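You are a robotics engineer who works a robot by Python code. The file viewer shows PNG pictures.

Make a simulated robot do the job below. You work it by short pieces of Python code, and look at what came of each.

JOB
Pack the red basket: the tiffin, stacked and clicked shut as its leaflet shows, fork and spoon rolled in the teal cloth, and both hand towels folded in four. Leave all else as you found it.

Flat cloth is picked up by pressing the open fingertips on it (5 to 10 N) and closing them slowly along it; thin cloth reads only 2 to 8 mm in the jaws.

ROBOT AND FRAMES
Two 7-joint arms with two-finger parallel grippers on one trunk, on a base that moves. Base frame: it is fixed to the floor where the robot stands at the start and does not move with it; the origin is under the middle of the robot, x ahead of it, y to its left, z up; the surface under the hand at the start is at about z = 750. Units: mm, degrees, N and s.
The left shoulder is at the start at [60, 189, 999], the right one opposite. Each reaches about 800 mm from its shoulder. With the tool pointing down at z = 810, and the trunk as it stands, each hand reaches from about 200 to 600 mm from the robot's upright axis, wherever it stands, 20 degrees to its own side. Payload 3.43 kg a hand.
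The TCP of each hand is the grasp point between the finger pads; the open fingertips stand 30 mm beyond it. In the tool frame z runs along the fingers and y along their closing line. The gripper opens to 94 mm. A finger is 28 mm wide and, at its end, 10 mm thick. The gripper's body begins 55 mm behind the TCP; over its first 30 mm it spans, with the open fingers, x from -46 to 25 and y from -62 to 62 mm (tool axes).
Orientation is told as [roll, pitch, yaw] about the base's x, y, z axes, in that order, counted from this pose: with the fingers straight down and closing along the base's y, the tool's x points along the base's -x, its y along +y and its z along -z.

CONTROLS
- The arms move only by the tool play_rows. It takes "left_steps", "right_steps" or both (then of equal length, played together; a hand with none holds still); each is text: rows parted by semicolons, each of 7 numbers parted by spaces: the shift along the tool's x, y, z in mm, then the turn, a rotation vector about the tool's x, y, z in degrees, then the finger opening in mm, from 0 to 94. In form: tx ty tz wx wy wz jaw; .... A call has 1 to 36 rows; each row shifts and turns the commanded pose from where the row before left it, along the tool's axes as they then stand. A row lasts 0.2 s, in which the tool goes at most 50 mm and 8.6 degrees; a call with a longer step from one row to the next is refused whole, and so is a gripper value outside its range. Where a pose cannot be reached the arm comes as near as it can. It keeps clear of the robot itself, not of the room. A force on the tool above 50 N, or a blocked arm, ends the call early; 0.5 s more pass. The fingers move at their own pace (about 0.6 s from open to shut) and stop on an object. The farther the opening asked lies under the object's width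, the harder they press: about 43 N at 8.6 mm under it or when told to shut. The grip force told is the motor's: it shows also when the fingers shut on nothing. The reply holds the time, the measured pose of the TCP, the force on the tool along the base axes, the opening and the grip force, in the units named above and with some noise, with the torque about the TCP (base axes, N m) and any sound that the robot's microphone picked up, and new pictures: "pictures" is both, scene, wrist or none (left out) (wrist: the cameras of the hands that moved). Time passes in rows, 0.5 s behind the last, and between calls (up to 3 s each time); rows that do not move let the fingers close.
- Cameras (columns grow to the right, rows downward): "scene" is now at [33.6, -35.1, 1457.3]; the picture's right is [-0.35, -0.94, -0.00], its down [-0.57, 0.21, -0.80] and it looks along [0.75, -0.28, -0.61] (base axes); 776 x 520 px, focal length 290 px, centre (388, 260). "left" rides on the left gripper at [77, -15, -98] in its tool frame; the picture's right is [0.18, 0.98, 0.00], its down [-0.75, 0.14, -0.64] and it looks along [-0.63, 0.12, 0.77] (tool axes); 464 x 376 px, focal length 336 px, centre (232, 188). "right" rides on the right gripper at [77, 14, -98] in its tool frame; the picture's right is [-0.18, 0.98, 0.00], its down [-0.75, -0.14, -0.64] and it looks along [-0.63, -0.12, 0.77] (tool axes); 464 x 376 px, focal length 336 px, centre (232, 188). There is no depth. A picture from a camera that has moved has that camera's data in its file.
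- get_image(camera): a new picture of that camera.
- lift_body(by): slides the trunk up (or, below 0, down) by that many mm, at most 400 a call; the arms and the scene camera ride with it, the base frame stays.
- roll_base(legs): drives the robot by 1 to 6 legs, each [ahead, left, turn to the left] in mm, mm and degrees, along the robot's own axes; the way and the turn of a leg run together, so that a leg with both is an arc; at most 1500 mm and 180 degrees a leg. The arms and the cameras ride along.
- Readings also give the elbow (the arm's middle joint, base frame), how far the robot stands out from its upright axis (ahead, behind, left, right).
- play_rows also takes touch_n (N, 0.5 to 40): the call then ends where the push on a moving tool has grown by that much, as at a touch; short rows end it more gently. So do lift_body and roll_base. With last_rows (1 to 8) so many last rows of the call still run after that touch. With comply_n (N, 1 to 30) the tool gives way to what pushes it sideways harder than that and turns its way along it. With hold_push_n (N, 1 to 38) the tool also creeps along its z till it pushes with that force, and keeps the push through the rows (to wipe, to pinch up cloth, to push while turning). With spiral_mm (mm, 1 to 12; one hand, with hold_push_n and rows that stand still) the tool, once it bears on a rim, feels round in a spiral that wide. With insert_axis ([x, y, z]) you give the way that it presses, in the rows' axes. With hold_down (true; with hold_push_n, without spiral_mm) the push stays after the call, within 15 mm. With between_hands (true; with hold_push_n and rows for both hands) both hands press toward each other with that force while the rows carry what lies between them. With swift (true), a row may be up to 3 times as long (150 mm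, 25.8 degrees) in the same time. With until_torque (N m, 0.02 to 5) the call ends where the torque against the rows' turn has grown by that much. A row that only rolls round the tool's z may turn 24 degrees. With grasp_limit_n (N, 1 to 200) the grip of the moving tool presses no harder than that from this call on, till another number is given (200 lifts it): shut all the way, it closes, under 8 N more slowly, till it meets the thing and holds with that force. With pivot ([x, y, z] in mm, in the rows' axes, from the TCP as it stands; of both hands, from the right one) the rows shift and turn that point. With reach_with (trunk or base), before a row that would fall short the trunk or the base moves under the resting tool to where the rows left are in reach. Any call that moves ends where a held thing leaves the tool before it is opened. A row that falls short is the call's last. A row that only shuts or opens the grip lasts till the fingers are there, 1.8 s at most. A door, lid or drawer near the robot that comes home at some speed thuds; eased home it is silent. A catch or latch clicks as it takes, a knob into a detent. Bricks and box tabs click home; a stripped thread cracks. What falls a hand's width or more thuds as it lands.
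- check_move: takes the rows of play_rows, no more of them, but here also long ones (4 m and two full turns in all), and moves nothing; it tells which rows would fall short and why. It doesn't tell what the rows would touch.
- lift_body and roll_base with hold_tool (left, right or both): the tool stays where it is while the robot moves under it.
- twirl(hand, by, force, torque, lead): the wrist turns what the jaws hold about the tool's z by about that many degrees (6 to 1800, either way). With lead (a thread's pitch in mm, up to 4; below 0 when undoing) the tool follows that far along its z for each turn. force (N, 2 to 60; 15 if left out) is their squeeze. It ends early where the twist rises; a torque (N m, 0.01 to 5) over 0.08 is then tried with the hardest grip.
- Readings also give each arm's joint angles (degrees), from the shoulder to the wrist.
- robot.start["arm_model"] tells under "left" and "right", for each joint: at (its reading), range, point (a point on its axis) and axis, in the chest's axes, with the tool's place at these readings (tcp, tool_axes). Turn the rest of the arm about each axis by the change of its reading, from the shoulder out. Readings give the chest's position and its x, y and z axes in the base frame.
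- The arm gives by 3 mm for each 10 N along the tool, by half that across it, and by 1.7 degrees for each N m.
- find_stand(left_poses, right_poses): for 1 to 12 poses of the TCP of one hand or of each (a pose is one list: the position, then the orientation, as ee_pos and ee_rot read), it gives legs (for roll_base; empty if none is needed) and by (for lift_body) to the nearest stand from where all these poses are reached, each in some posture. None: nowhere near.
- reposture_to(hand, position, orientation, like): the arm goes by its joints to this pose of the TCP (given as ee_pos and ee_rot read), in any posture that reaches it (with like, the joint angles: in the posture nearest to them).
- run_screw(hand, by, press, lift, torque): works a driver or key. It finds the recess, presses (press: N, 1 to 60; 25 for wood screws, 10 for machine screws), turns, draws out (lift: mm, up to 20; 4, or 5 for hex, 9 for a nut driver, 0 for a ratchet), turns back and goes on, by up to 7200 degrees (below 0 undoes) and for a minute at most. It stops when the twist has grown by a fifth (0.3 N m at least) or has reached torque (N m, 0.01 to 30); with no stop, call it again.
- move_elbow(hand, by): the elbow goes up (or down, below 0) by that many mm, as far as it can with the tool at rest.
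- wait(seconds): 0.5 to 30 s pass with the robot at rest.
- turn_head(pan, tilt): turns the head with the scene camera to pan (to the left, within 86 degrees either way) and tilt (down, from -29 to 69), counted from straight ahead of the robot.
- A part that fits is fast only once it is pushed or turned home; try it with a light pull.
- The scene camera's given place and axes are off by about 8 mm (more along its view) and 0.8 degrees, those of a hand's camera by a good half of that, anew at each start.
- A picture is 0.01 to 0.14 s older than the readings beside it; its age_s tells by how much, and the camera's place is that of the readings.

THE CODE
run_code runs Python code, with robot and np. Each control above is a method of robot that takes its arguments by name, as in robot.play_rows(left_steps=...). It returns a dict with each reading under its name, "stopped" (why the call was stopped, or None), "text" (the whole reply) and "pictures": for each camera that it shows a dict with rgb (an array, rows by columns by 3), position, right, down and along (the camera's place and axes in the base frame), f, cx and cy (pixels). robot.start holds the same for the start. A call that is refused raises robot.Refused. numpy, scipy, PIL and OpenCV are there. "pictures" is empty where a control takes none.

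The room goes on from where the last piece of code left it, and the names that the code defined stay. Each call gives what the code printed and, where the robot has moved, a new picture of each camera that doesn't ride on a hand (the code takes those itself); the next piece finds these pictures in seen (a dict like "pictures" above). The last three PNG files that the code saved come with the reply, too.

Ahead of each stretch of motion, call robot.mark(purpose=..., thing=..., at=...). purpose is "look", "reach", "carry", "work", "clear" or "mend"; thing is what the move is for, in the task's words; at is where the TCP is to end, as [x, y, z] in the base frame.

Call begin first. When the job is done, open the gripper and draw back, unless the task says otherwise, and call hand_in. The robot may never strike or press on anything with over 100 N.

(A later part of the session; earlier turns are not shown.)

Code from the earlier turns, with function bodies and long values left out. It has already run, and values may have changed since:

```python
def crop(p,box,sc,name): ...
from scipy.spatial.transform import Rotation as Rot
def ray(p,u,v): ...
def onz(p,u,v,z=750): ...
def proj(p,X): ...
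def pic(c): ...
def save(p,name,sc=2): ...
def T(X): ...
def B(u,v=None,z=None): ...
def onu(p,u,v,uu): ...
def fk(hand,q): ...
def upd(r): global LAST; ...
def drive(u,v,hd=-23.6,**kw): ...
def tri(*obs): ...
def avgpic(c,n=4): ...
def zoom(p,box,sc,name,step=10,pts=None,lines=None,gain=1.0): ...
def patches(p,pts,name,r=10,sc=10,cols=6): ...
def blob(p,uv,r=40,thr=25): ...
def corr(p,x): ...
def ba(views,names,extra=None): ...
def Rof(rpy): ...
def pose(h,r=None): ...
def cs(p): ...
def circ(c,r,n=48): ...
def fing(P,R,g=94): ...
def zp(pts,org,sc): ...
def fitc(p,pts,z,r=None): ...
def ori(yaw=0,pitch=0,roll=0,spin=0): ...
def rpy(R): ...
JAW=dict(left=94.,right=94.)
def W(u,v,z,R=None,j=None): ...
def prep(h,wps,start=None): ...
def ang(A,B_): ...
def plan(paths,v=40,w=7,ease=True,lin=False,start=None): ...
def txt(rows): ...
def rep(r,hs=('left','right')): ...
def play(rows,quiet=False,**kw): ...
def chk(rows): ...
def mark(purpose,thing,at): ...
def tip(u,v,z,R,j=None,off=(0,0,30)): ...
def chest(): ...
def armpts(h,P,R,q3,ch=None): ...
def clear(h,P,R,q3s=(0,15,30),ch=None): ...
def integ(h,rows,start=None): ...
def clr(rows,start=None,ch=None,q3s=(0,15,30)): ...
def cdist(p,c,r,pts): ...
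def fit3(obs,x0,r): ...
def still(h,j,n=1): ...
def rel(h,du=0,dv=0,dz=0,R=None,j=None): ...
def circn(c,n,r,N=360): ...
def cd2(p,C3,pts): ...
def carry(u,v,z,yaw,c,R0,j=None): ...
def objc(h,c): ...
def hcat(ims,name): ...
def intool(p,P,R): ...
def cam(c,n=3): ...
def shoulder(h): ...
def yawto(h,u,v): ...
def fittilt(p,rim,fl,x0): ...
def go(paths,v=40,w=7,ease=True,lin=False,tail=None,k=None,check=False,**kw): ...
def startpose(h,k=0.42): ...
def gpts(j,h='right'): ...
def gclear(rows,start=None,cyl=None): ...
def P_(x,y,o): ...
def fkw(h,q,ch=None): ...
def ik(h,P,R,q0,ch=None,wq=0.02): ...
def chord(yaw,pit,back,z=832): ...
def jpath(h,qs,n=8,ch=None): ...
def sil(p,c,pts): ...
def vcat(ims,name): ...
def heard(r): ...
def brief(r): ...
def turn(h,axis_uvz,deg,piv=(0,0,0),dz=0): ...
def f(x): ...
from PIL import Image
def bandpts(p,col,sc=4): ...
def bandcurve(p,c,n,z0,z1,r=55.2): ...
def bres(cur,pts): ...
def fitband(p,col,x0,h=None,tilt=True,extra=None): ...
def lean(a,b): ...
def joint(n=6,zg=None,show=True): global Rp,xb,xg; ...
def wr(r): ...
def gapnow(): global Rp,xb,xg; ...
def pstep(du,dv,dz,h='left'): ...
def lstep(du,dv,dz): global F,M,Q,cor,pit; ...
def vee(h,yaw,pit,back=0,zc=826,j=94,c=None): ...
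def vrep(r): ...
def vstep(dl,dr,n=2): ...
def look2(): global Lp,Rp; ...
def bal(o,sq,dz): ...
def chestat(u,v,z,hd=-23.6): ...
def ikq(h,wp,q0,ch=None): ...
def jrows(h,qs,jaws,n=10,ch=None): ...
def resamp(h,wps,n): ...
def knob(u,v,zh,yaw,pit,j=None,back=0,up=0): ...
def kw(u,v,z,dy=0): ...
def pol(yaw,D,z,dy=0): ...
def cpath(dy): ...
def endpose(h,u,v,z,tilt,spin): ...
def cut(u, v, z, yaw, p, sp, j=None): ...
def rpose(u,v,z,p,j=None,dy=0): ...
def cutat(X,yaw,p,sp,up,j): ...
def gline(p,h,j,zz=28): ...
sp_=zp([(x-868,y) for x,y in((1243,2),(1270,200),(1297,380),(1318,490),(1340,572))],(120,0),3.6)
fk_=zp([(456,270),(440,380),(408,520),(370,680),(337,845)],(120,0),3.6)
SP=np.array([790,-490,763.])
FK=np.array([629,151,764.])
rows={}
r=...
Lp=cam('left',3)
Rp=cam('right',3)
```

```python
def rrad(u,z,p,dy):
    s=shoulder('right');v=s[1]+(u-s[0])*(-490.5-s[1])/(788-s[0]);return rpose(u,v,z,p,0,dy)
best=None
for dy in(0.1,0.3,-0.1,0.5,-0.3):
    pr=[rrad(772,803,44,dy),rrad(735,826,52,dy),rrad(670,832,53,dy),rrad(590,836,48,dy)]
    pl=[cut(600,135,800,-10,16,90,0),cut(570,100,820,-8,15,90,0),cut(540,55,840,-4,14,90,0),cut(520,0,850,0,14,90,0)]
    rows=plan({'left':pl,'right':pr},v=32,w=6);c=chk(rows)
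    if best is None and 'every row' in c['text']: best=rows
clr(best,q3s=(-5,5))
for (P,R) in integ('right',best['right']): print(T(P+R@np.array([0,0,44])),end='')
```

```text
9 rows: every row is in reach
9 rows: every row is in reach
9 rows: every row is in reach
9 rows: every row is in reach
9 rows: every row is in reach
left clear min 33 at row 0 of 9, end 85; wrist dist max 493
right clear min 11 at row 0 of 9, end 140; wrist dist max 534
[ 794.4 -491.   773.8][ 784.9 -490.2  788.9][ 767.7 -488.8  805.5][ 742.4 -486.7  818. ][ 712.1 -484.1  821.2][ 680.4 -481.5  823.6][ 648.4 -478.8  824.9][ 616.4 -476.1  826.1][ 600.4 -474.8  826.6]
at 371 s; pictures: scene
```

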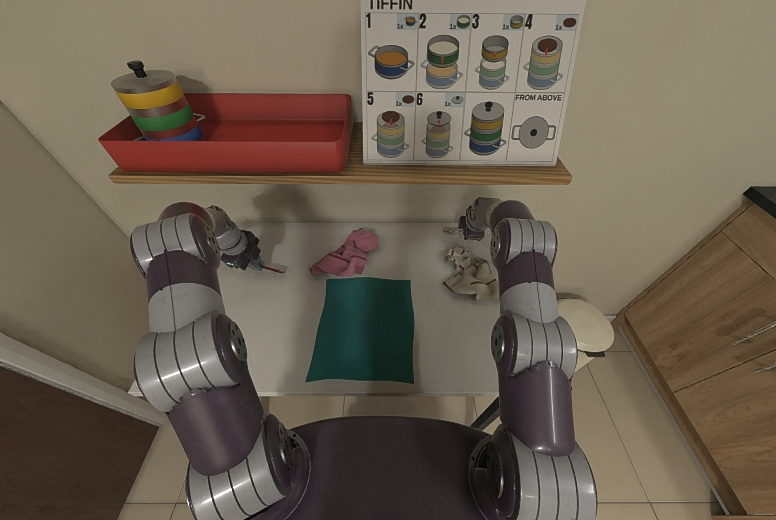

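```python
r=play(best)
if not r['stopped']:
    r=drive(-80,-175);rep(r)
    Sx=cam('scene',8);zoom(Sx,(230,180,560,380),5,'a.png',step=20,gain=1.4)
```

```text
left uvz [511.4  -0.8 879.4] rot [ 14.3   0.1 -90.1] F [-0.1 -0.6  0. ] Tq [0.05, 0.02, 0.03] gap 6.9 grip 35.5 q [9.2, 5.3, 31.9, 98.4, 4.5, 30.3, -103.0] elb [ 248.   -35.6 1248. ]
right uvz [ 566.8 -472.3  855.3] rot [-48.1  -0.1  85.4] F [-0.3  0.5 -0.4] Tq [-0.06, -0.01, -0.04] gap 2.0 grip 26.2 q [4.8, 21.0, 16.6, 123.4, -0.5, -29.1, -89.6] elb [ 292.8 -450.4 1236.9]
  >> left joints allow a turn about the tool's z of: [70.0, -270.0]
  >> right joints allow a turn about the tool's z of: [260.0, -80.0]
  >> stops so far: 2, the hardest at 79 N
base [ -82.8 -173.1    0. ] -23.5 stopped in leg 1: the held thing left the tool; the commanded pose is now the measured one
left uvz [379.8  72.3 879.2] rot [ 14.3   0.1 -90.2] F [ 0.1 -0.7 -0.1] Tq [0.06, 0.03, 0.04] gap 6.9 grip 35.7 q [9.2, 5.3, 31.9, 98.4, 4.5, 30.3, -103.0] elb [ 116.5   37.9 1248.1]
right uvz [ 434.4 -398.5  855.4] rot [-48.5   0.1  85.3] F [-0.   0.3  0.1] Tq [-0.04, 0.01, -0.03] gap 0.0 grip 33.2 q [4.6, 20.9, 16.8, 123.5, 0.2, -29.8, -90.2] elb [ 160.  -376.4 1237.1]
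  >> stops so far: 2, the hardest at 79 N
  >> stopped in leg 1: the held thing left the tool; the commanded pose is now the measured one
STOPPED stopped in leg 1: the held thing left the tool; the commanded pose is now the measured one
at 377 s; pictures: scene, a.png
```

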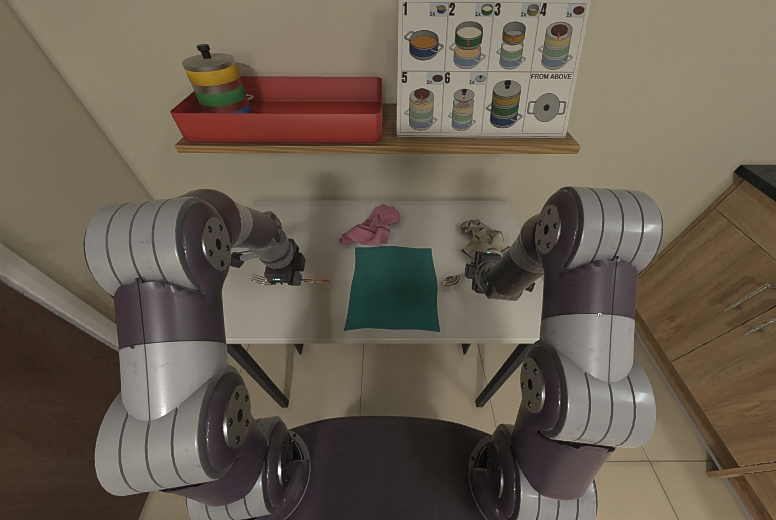

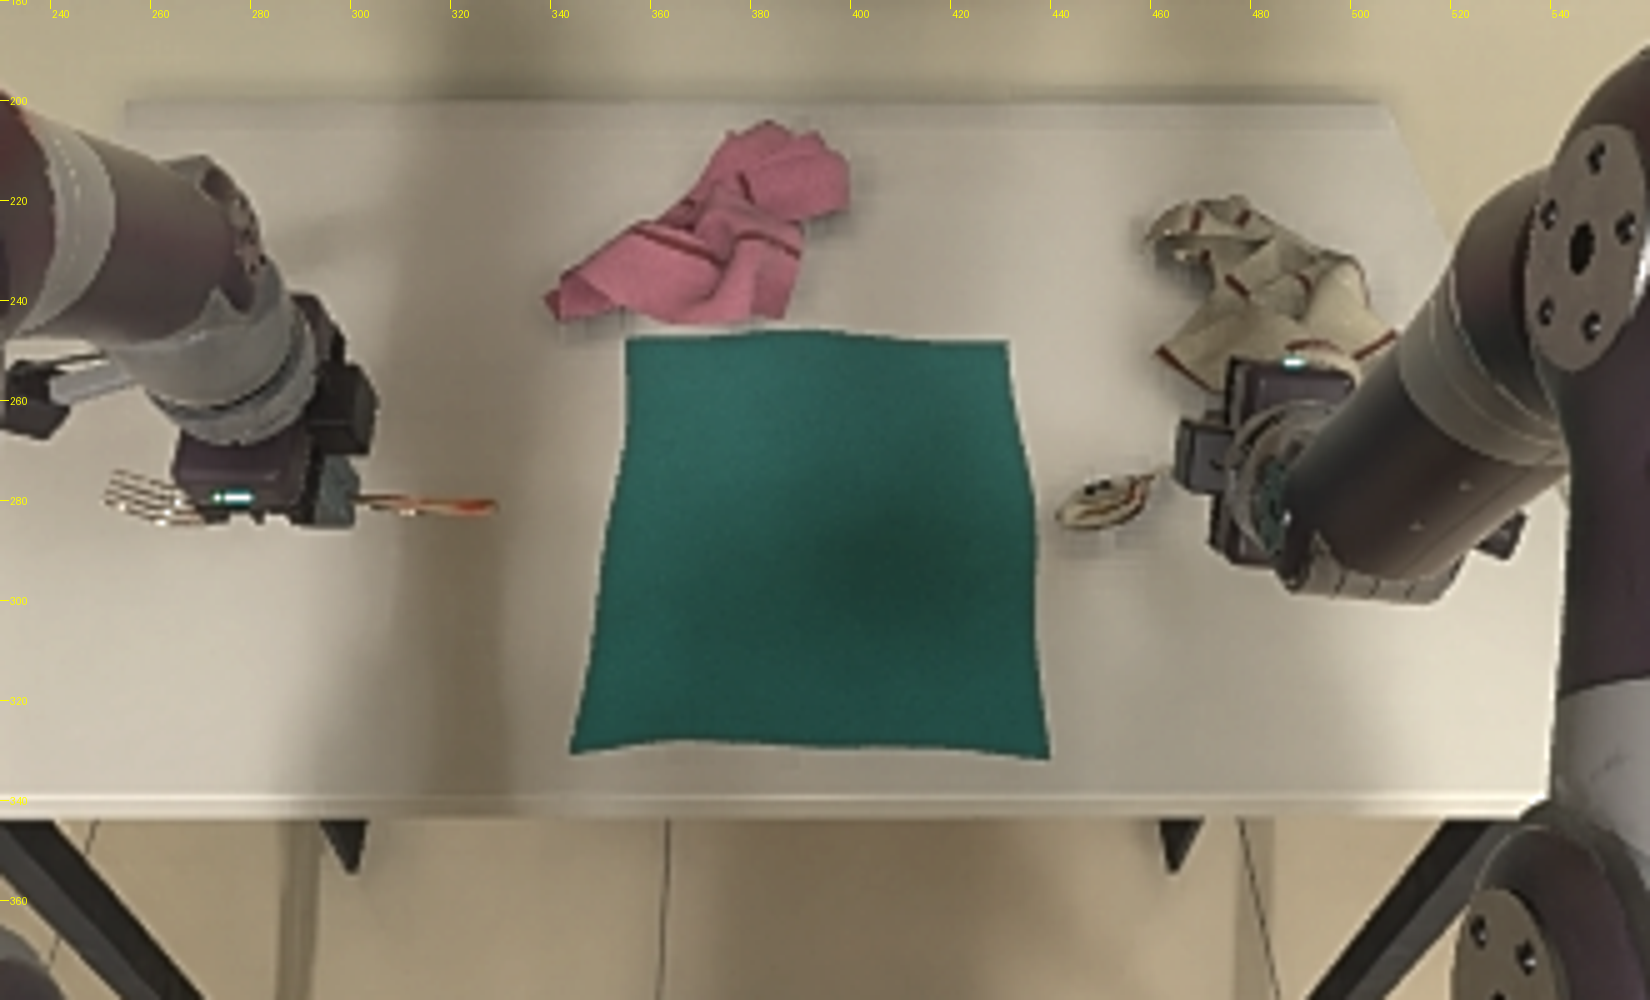

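```python
print(r['text'][-300:])
Rp=cam('right',5);S2=cam('scene',8)
hcat([zoom(Rp,(0,0,464,376),2.2,None,step=20,gain=1.3),zoom(S2,(420,240,520,320),9,None,gain=1.4)],'a.png')
for n_,q in(('FL',(355.3,247.5)),('FR',(431.5,248.2)),('NL',(344,330.7)),('NR',(440,331.8)),('Nmid',(390,329)),('edge',(390,339))): print(n_,T(onz(S2,*q,753)))
```

```text
350.0, 320.0]
chest position: [-141.3, -126.8, 984.0]
chest axes: [[0.9161, -0.401, -0.0015], [0.401, 0.9161, -0.0001], [0.0014, -0.0005, 1.0]]
head pan, tilt: [-0.1, 48.0]
stops so far: 2, the hardest at 79 N
stopped in leg 1: the held thing left the tool; the commanded pose is now the measured one
FL [595.5 -49.8 753. ]
FR [ 599.1 -300.9  753. ]
NL [294.4 -49.6 753. ]
NR [ 297.6 -300.2  753. ]
Nmid [ 302.4 -169.7  753. ]
edge [ 274.1 -170.2  753. ]
at 377 s; pictures: a.png
```

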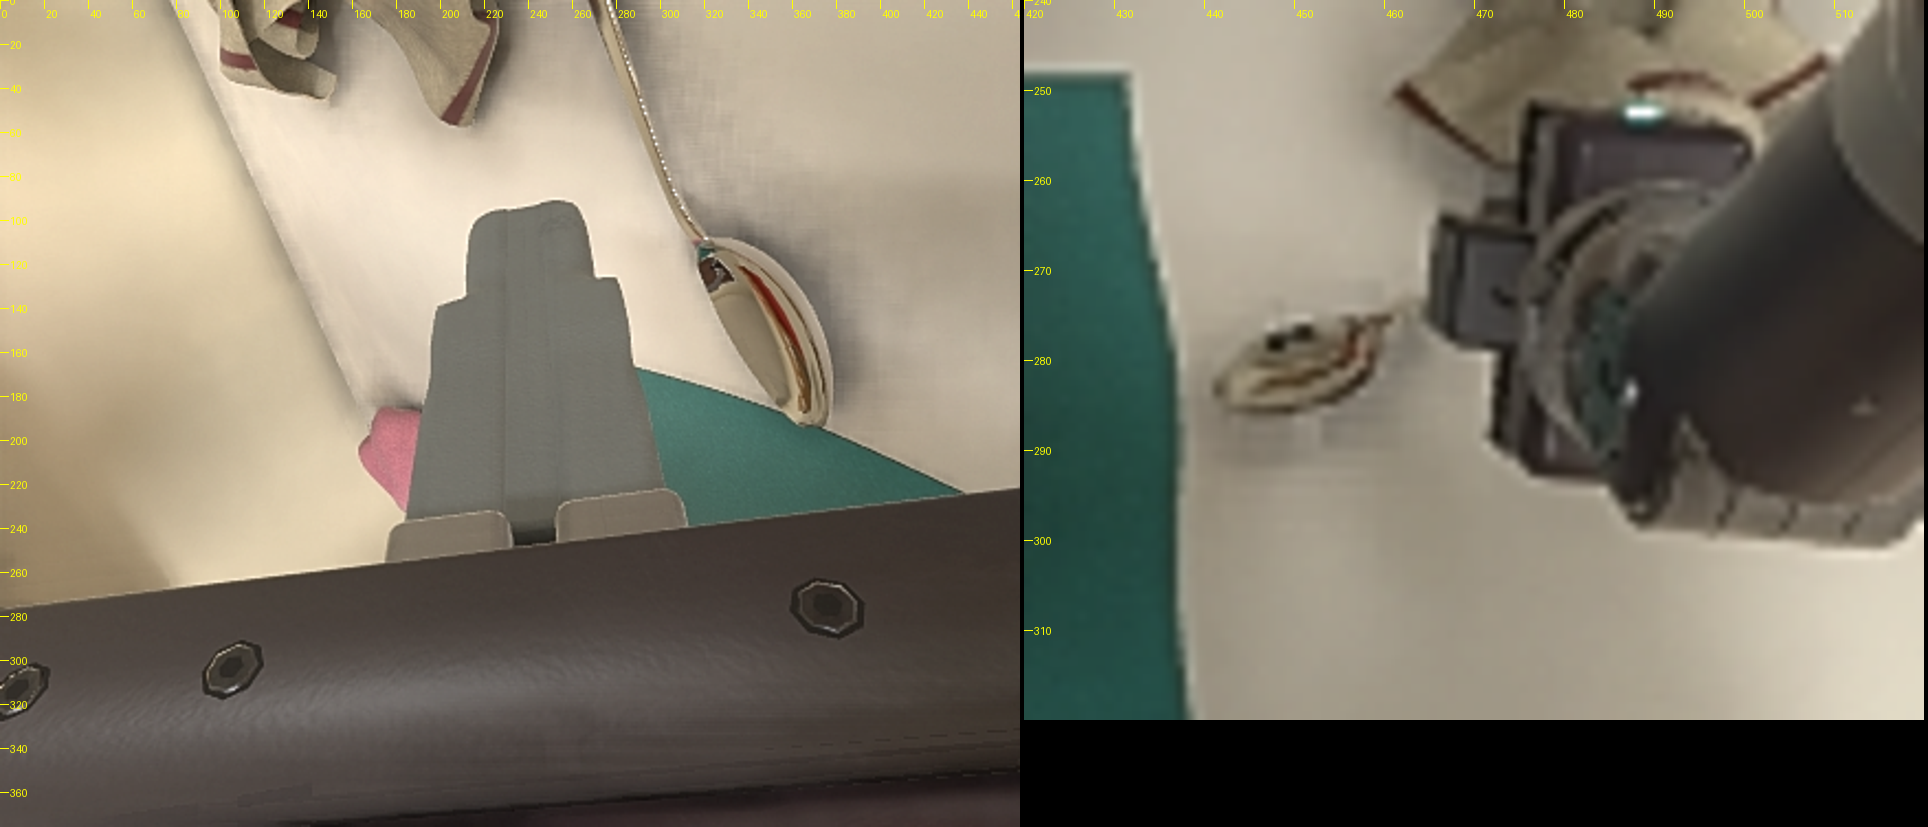

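```python
sp_=[(x/2.2,y/2.2) for x,y in((604,2),(635,80),(665,160),(690,215),(705,243),(760,330),(815,425))]
for z_ in(757,764): print(z_,[np.round(T(onz(Rp,*q,z_))[:2],1).tolist() for q in sp_])
for q in((441,283),(450,281),(459,276.5),(464,274.5)): print(T(onz(S2,*q,762)))
Lp=cam('left',3)
print('fork ends',T(onz(S2,252,278,855)),T(onz(S2,329,281.3,848)),T(pose('left')[0]+pose('left')[1]@np.array([0,0,26])))
```

```text
757 [[508.7, -427.2], [501.5, -407.9], [494.2, -386.7], [487.3, -371.4], [482.9, -363.5], [465.8, -339.2], [448.4, -311.4]]
764 [[501.7, -428.8], [494.8, -410.3], [487.9, -390.0], [481.3, -375.4], [477.0, -367.9], [460.8, -344.7], [444.2, -318.2]]
[ 449.9 -316.4  762. ]
[ 458.  -343.6  762. ]
[ 475.6 -372.5  762. ]
[ 483.6 -388.6  762. ]
fork ends [383.  186.2 855. ] [382.9 -10.5 848. ] [386.2  72.3 854. ]
at 377 s; pictures: none, as the robot has not moved
```

```python
SP=np.array([485.5,-388,763.])
def rp2(u,v,z,p,sp,j,dy=0):
    R=ori(yawto('right',u,v)+dy,p)@Rot.from_euler('z',sp,degrees=True).as_matrix();return tip(u,v,z,R,j)
y0=yawto('right',*SP[:2]);print(y0)
best=None
for dy in(0,0.2,-0.2,0.4,-0.4):
    pr=[rp2(470,-392,822,32,-96,20,dy),rp2(480,-389,805,12,-108,26,dy),cutat(SP,26,0,-90,22,26)]
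    rows=plan({'right':pr},v=30,w=8);c=chk(rows)
    if best is None and 'every row' in c['text']: best=rows
clr(best)
print(ang(rp2(480,-389,805,0,-119,26)[1],cutat(SP,26,0,-90,22,26)[1]))
mark('mend','spoon',T(cutat(SP,26,0,-90,-5,26)[0]))
r=play(best,grasp_limit_n=200)
Rp=cam('right',4);zoom(Rp,(100,0,380,260),4,'a.png',step=20,gain=1.3,lines=gline(Rp,'right',26))
```

```text
-3.0697824605795434
9 rows: every row is in reach
9 rows: every row is in reach
9 rows: every row is in reach
9 rows: every row is in reach
9 rows: every row is in reach
right clear min 84 at row 8 of 9, end 84; wrist dist max 507
0.21783179977304087
right uvz [ 485.5 -387.9  811. ] rot [  0.1  -0.2 116.1] F [-0.   0.1  0.1] Tq [-0.01, -0.0, 0.0] gap 27.1 grip 0.0 q [3.0, 52.0, -1.3, 77.0, 0.2, 52.3, -119.2] elb [ 249.3 -375.6 1156.1]
  >> right joints allow a turn about the tool's z of: [290.0, -50.0]
  >> stops so far: 2, the hardest at 79 N
at 379 s; pictures: scene, a.png
```

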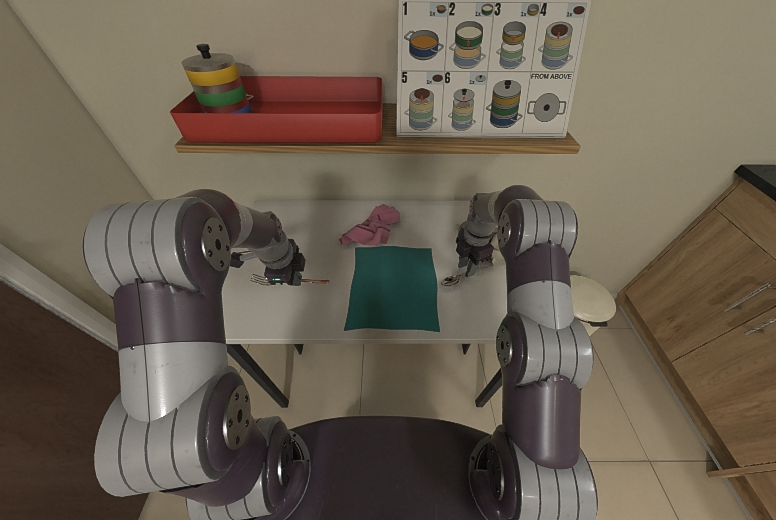

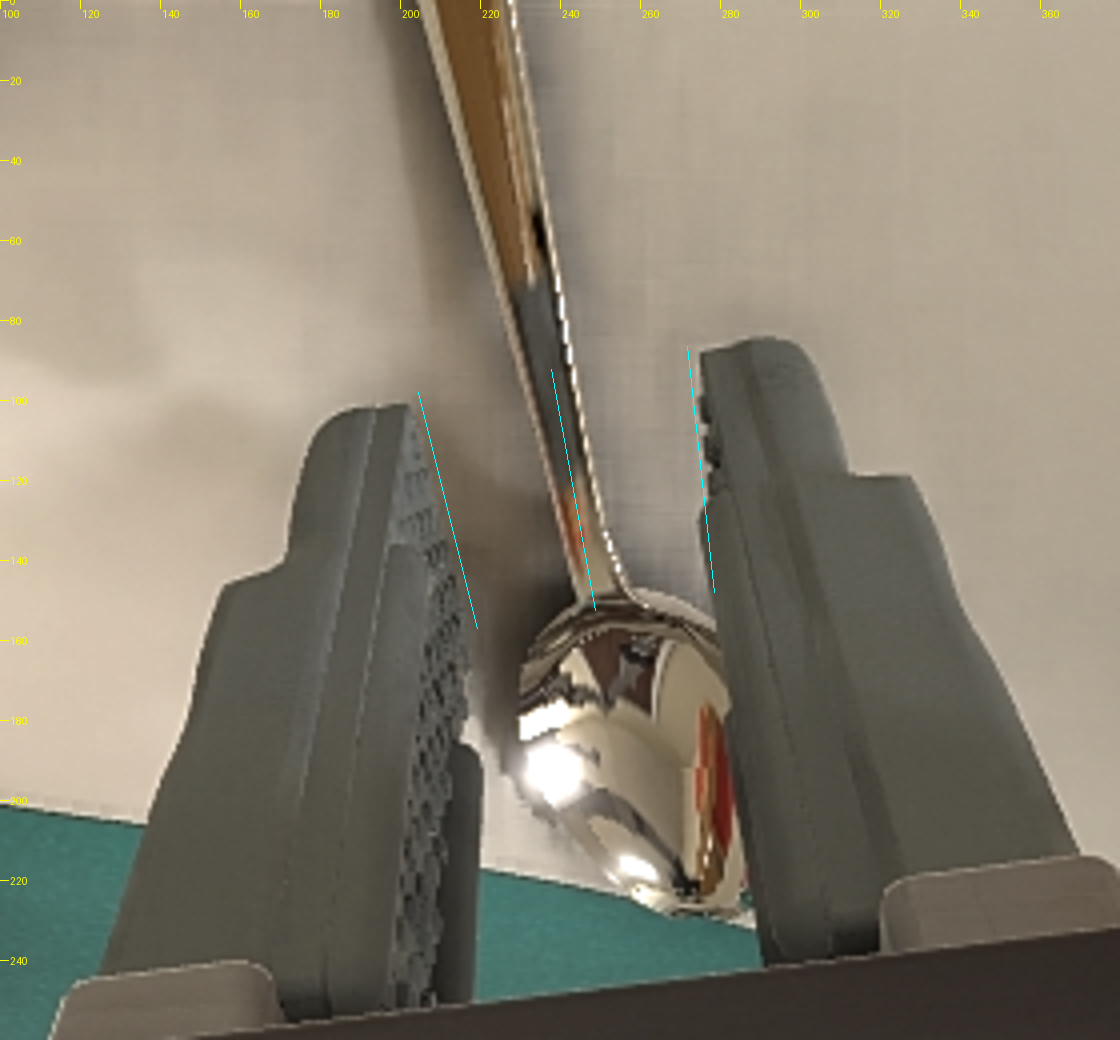

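```python
Q=np.array([T(onz(Rp,x/4+100,y/4,z_)) for x,y,z_ in((472,2,761),(535,280,764),(573,460,765),(600,590,764))]);print(Q)
yw=np.degrees(np.arctan2(*(Q[2]-Q[0])[[1,0]]))-90;print(yw)
dirv=np.array([np.cos(np.radians(yw+90)),np.sin(np.radians(yw+90))]);G=Q[3,:2]-dirv*22;G=Q[2,:2]+dirv*((G-Q[2,:2])@dirv);print(G)
r=go({'right':[cutat(np.r_[G,762],yw,0,-90,0,22)]},v=12,ease=False,quiet=True)
r=go({'right':[rel('right',0,0,-7)]},v=2,ease=False,touch_n=3,quiet=True);brief(r)
r=play({'right':[[0,0,-0.8,0,0,0,0],[0]*7]},quiet=True);brief(r)
ZS=T(pose('right')[0])[2]
mark('carry','spoon',(388,-164,ZS+4))
r=go({'right':[cutat([G[0]-4,G[1]+10,ZS+2],yw,0,-90,0,0),cutat([430,-270,ZS+14],12,0,-90,0,0),cutat([390,-172,ZS+2],1,0,-90,0,0),cutat([388,-164,ZS-14],0,0,-90,0,0)]},v=[16,36,36,12],check=True,quiet=True);brief(r)
Rp=cam('right',3);Sx=cam('scene',6)
hcat([zoom(Rp,(0,0,464,376),2.2,None,step=20,gain=1.3),zoom(Sx,(330,240,460,340),7,None,gain=1.4)],'a.png')
```

```text
[[ 506.1 -424.2  761. ]
 [ 493.4 -401.3  764. ]
 [ 483.6 -382.8  765. ]
 [ 475.  -366.   764. ]]
28.50275683892984
[ 485.1 -385.6]
  left [379.7  72.3 879.2] F [ 0.1 -0.7 -0.2] Tq [0.05, 0.01, 0.04] gap 6.9 |  right [ 485.6 -385.8  782.1] F [-0.5 -0.4  2.3] Tq [0.01, 0.03, 0.0] gap 22.1 |[] 
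  left [379.9  72.2 879.1] F [ 0.1 -0.7 -0.2] Tq [0.05, 0.02, 0.04] gap 6.9 |  right [ 485.3 -385.8  782.2] F [-0.1 -0.1  0.6] Tq [0.02, 0.04, 0.02] gap 5.6 |[] 
right clear min 88 at row 1 of 11, end 179; wrist dist max 505
  left [379.8  72.8 879. ] F [ 0.2 -0.7  0. ] Tq [0.04, 0.03, 0.03] gap 6.9 |  right [ 388.  -164.7  792.1] F [-0.2 -0.1 -0.5] Tq [-0.01, -0.01, 0.0] gap 5.6 |[]
at 385 s; pictures: scene, a.png
```

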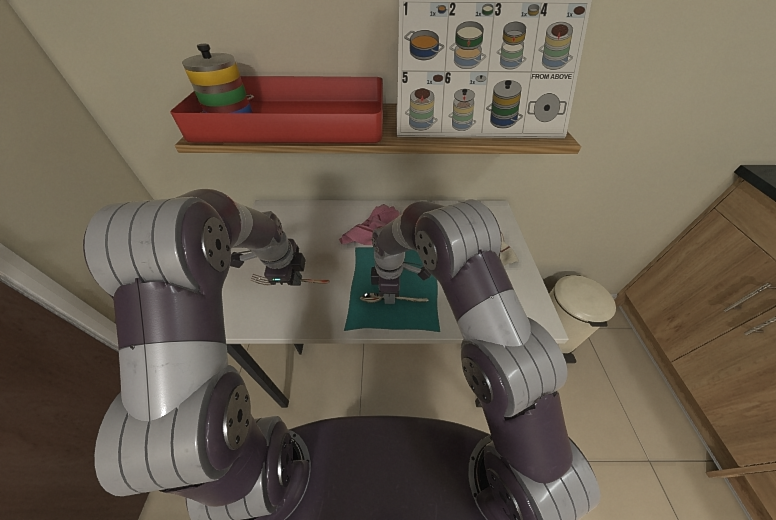

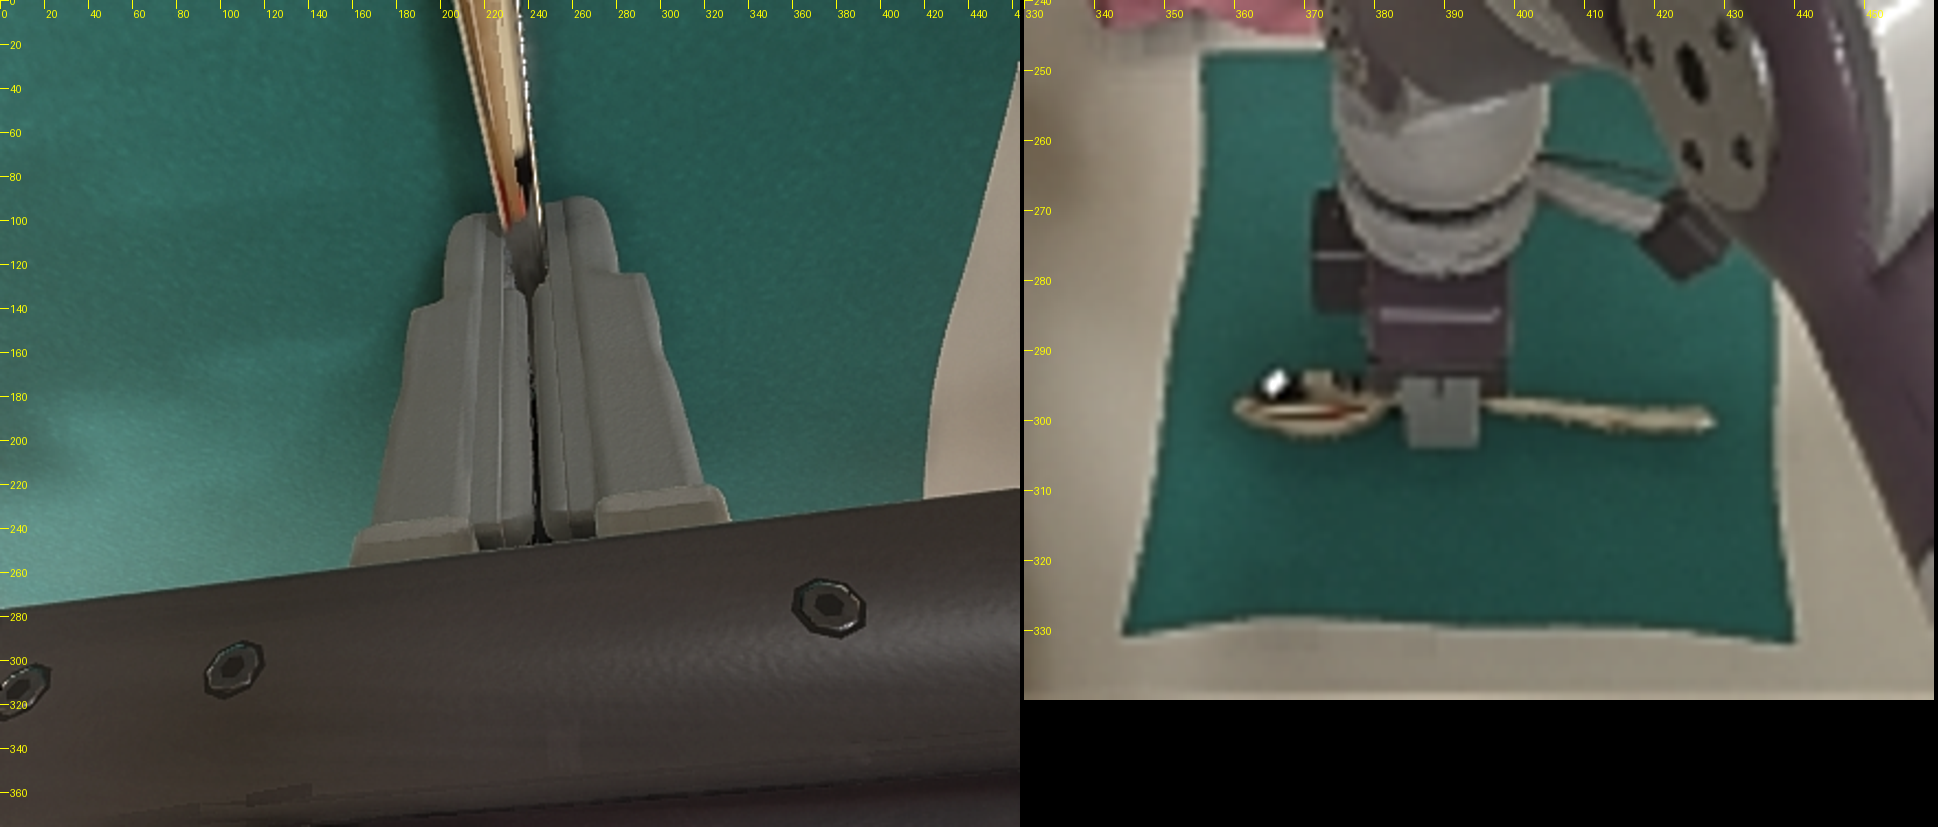

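```python
r=go({'right':[cutat([388,-162,ZS-22.5],0,0,-90,0,0)]},v=5,ease=False,tail=[20],quiet=True);brief(r)
mark('carry','fork',(385,-190,800))
pr=[cutat([386,-166,800],0,0,-90,0,26),cutat([355,-260,815],0,0,-90,0,36),cutat([335,-330,815],0,0,-90,0,40),cutat([333,-335,810],0,0,-90,0,40)]
pl=[cutat([386,66,850],0,14,90,0,0),cutat([388,0,835],0,14,90,0,0),cutat([390,-100,812],0,14,90,0,0),cutat([391,-188,796],0,14,90,0,0)]
r=go({'left':pl,'right':pr},v=[20,36,36,30],check=True)
Lp=cam('left',3);Sx=cam('scene',6)
hcat([zoom(Lp,(0,0,464,376),2.2,None,step=20,gain=1.3),zoom(Sx,(330,240,460,340),7,None,gain=1.4)],'a.png')
```

```text
left [379.8  72.8 879. ] F [ 0.1 -0.6 -0.2] Tq [0.05, 0.01, 0.03] gap 6.9 |  right [ 387.9 -161.4  785.9] F [0. 0. 0.] Tq [-0.0, 0.01, 0.0] gap 20.5 |[] 
left clear min 214 at row 0 of 12, end 224; wrist dist max 411
right clear min 173 at row 1 of 12, end 222; wrist dist max 453
left uvz [ 385.3 -187.8  821.3] rot [ 14.    0.2 -90. ] F [-0.  -0.7  0.1] Tq [0.06, 0.01, 0.03] gap 6.9 grip 35.7 q [-29.9, 20.2, 33.1, 85.1, -14.3, 30.1, -48.4] elb [ 156.3  -85.6 1200.9]
right uvz [ 333.2 -335.   835.1] rot [-0.3 -0.4 90. ] F [ 0.1 -0.1  0. ] Tq [0.01, 0.01, 0.0] gap 38.6 grip 0.1 q [-4.2, 21.1, 11.9, 113.4, 0.7, 33.2, -86.4] elb [ 151.6 -349.5 1247. ]
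  >> left joints allow a turn about the tool's z of: [120.0, -220.0]
  >> right joints allow a turn about the tool's z of: [260.0, -80.0]
  >> stops so far: 2, the hardest at 79 N
at 390 s; pictures: scene, a.png
```

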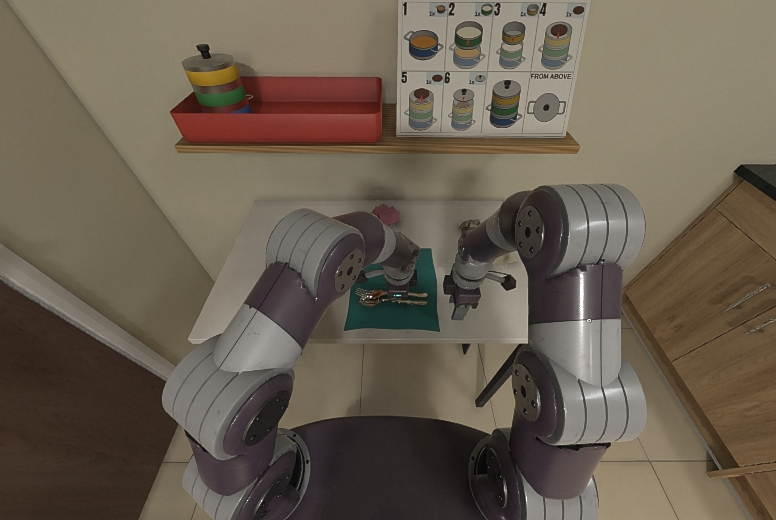

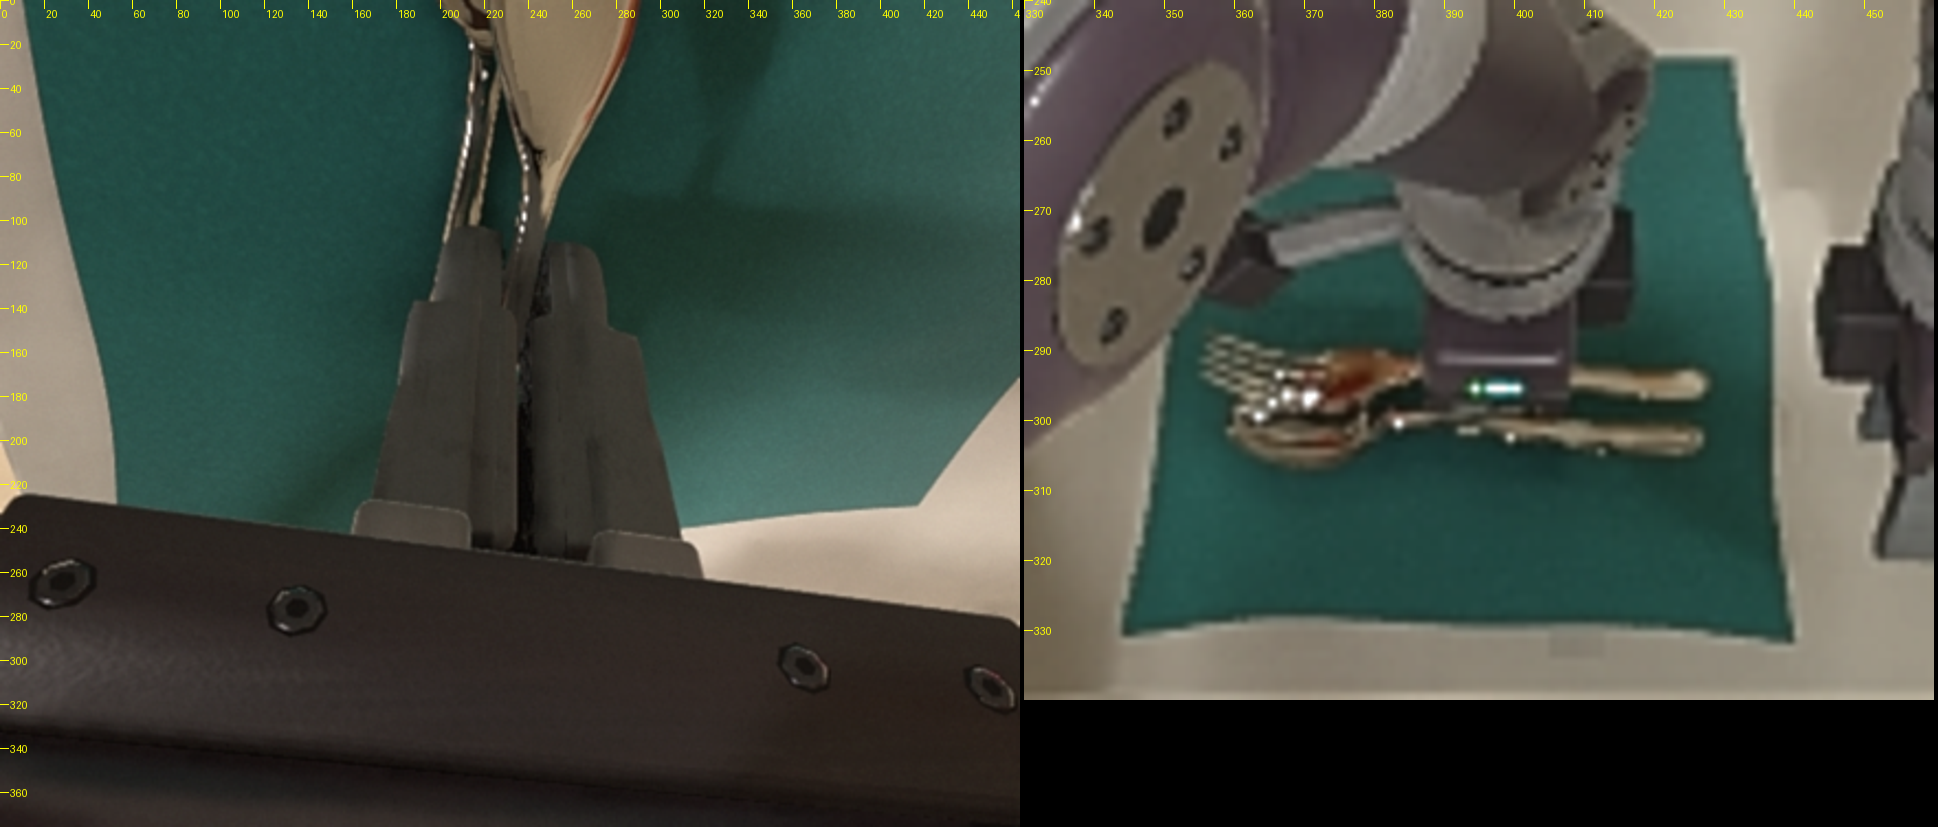

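```python
Q=np.array([T(onz(Lp,x/2.2,y/2.2,771)) for x,y in((487,60),(476,150),(462,220))]);print(Q)
uu=Q[:,0].mean()
r=go({'left':[cutat([uu,-188.5,786],0,14,90,0,0)]},v=8,ease=False,quiet=True)
r=go({'left':[rel('left',0,0,-9)]},v=2,ease=False,touch_n=2,quiet=True);brief(r)
r=play(still('left',22,1),quiet=True);brief(r)
Lp=cam('left',3);Sx=cam('scene',6)
hcat([zoom(Lp,(0,0,464,376),2.2,None,step=20,gain=1.3),zoom(Sx,(330,240,460,340),7,None,gain=1.4)],'a.png')
```

```text
[[ 384.2 -150.   771. ]
 [ 384.8 -167.   771. ]
 [ 384.2 -182.3  771. ]]
  left [ 378.2 -188.   802.5] F [-0.1 -0.7  0. ] Tq [0.06, -0.02, 0.05] gap 6.9 |  right [ 333.1 -335.2  835.1] F [-0.   0.1  0.2] Tq [-0.01, 0.01, 0.0] gap 38.6 |[] 
  left [ 378.1 -188.6  802.7] F [-0.1 -0.7  0.3] Tq [0.08, -0.01, 0.04] gap 21.8 |  right [ 333.1 -335.2  835.1] F [ 0.  -0.   0.1] Tq [-0.01, -0.0, 0.0] gap 38.6 |[]
at 392 s; pictures: scene, a.png
```

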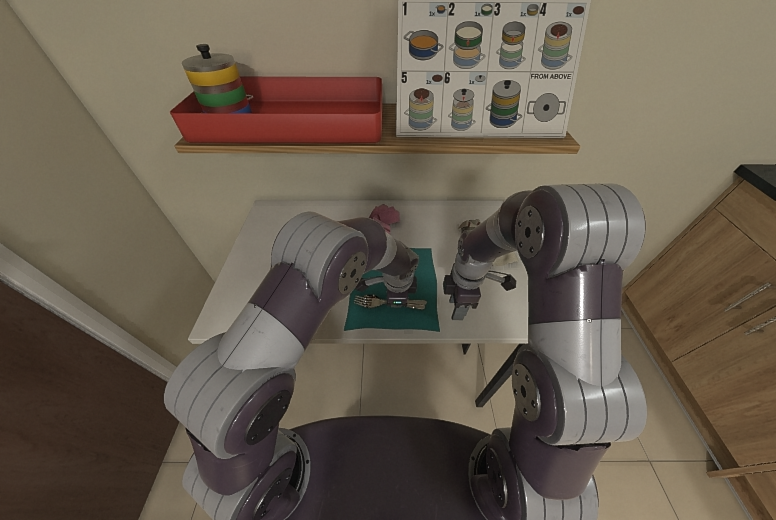

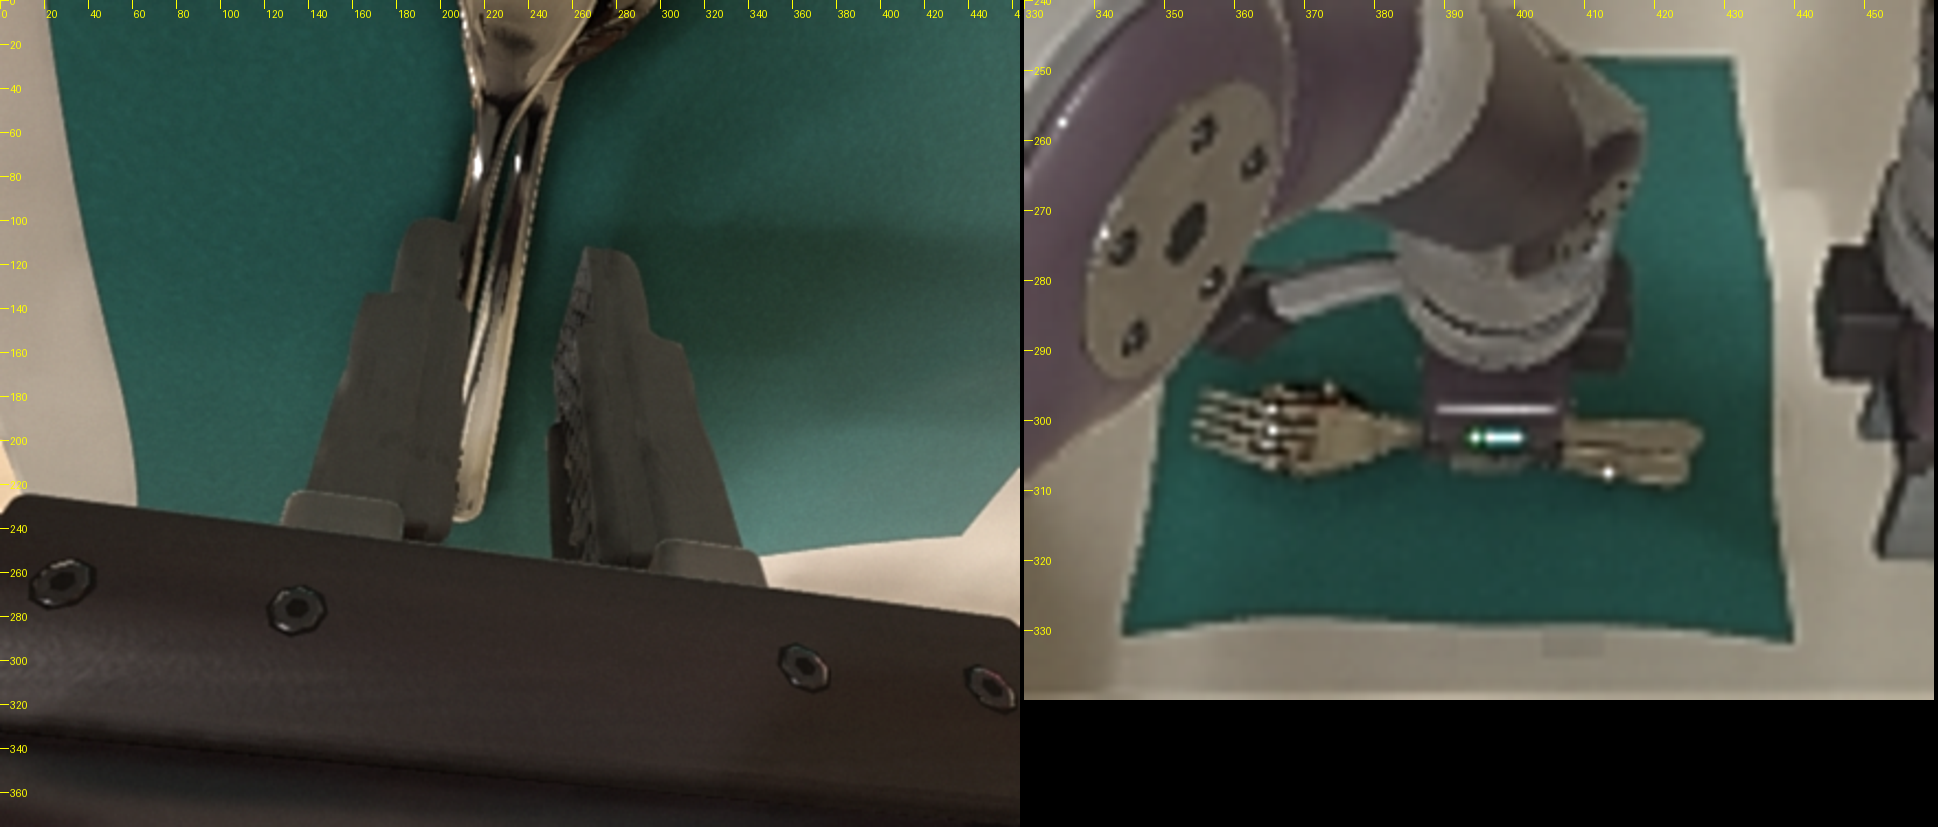

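```python
im=Image.open('h.png').crop((660,20,928,430));im=Image.fromarray(np.clip(np.array(im)*1.7,0,255).astype(np.uint8)).resize((804,1230),Image.BICUBIC)
Rp=cam('right',6)
hcat([im,zoom(Rp,(0,0,464,376),2.2,None,step=40,gain=1.4)],'a.png')
for n_,q in(('tine tip',(354,300)),('bowl rear',(368,308)),('bowl front',(370,295)),('h rear',(420,309.3)),('h front',(420,300)),('h end',(427,302))): print(n_,T(onz(Sx,*q,764)))
```

```text
tine tip [383.  -68.2 764. ]
bowl rear [ 358.2 -109.   764. ]
bowl front [ 400.9 -111.7  764. ]
h rear [ 357.6 -250.6  764. ]
h front [ 387.7 -252.1  764. ]
h end [ 381.6 -271.1  764. ]
at 392 s; pictures: a.png
```

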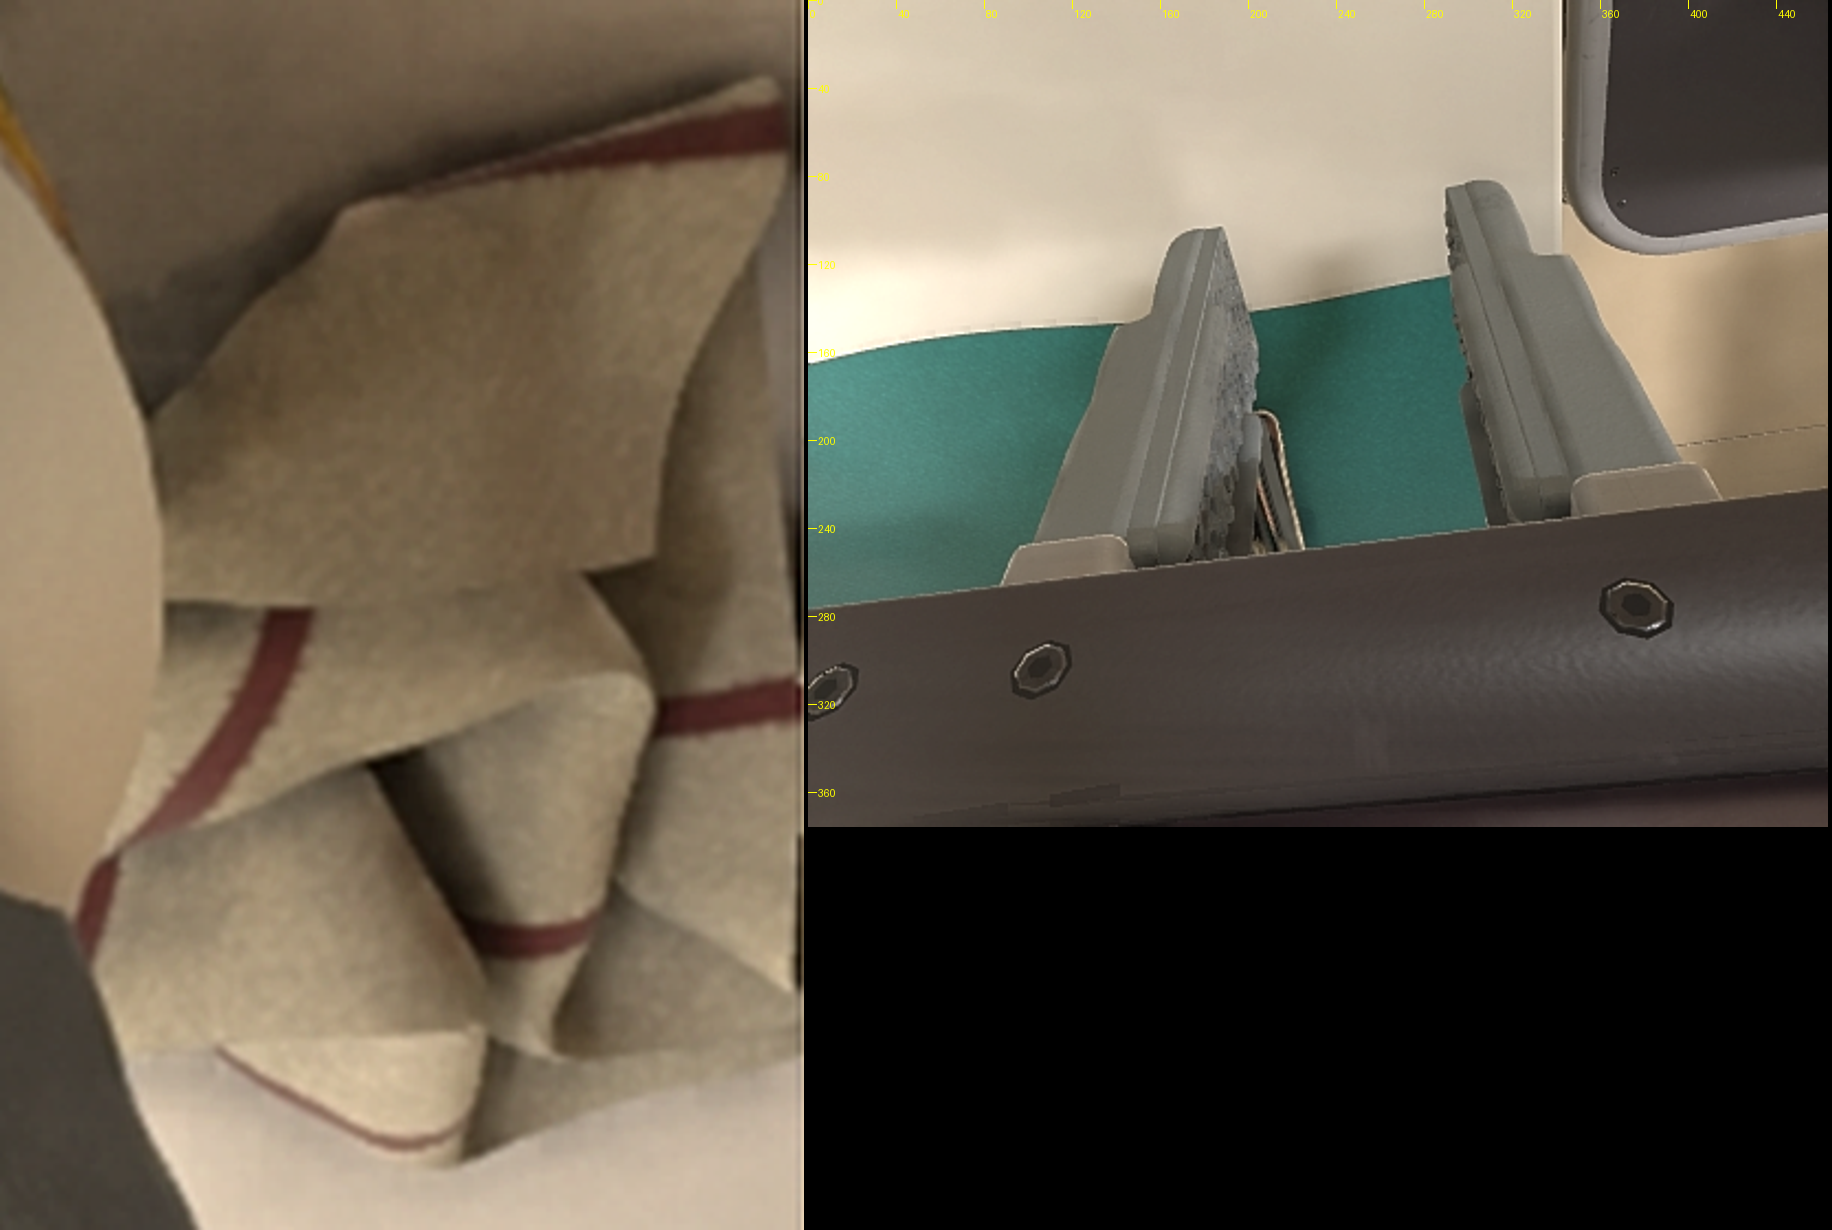

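```python
def vert(u,v,z,yaw,j,pit=0,sp=0):
    return tip(u,v,z,ori(yaw,pit)@Rot.from_euler('z',sp,degrees=True).as_matrix(),j)
mark('reach','teal cloth',(332,-280,785))
pl=[vert(380,-180,800,0,30,12,90),vert(345,-110,800,0,44,4,90),vert(330,-70,776,0,48,0,90)]
pr=[vert(333,-332,804,0,44,0,-90),vert(332,-305,795,0,50,0,-90),vert(332,-281,772,0,52,0,-90)]
r=go({'left':pl,'right':pr},v=[18,30,22],check=True,grasp_limit_n=200,tail=[None])
Lp=cam('left',4);Rp=cam('right',4)
def foot(p,h,z):
    P,R=pose(h);j=JAW[h];o=[]
    for s in(-1,1):
        Q=np.array([P+R@np.array([x,s*(j/2+t),30]) for x,t in((-14,0),(14,0),(14,10),(-14,10),(-14,0))]);Q[:,2]=z;o.append(proj(p,Q))
    return o
hcat([zoom(p_,(0,0,464,376),2,None,step=40,gain=1.3,lines=foot(p_,h,z_)) for p_,h,z_ in((Lp,'left',758),(Rp,'right',754))],'a.png')
```

```text
left clear min 224 at row 2 of 8, end 231; wrist dist max 405
right clear min 222 at row 1 of 8, end 230; wrist dist max 361
left uvz [330.4 -70.  805.7] rot [  0.4   0.1 -90. ] F [ 0.3 -0.1  0.5] Tq [-0.0, 0.03, 0.01] gap 46.9 grip 0.1 q [-13.8, 13.5, 35.2, 97.6, -0.3, 33.3, -75.9] elb [ 153.7  -26.7 1217.9]
right uvz [ 332.  -280.9  802.3] rot [ 0.4  0.1 89.9] F [-0.2 -0.1  0. ] Tq [0.0, -0.01, 0.0] gap 50.5 grip 0.2 q [-13.0, 26.1, 13.9, 110.6, -0.1, 29.8, -76.8] elb [ 173.5 -317.  1227. ]
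  >> left joints allow a turn about the tool's z of: [90.0, -240.0]
  >> right joints allow a turn about the tool's z of: [250.0, -90.0]
  >> stops so far: 2, the hardest at 79 N
at 395 s; pictures: scene, a.png
```

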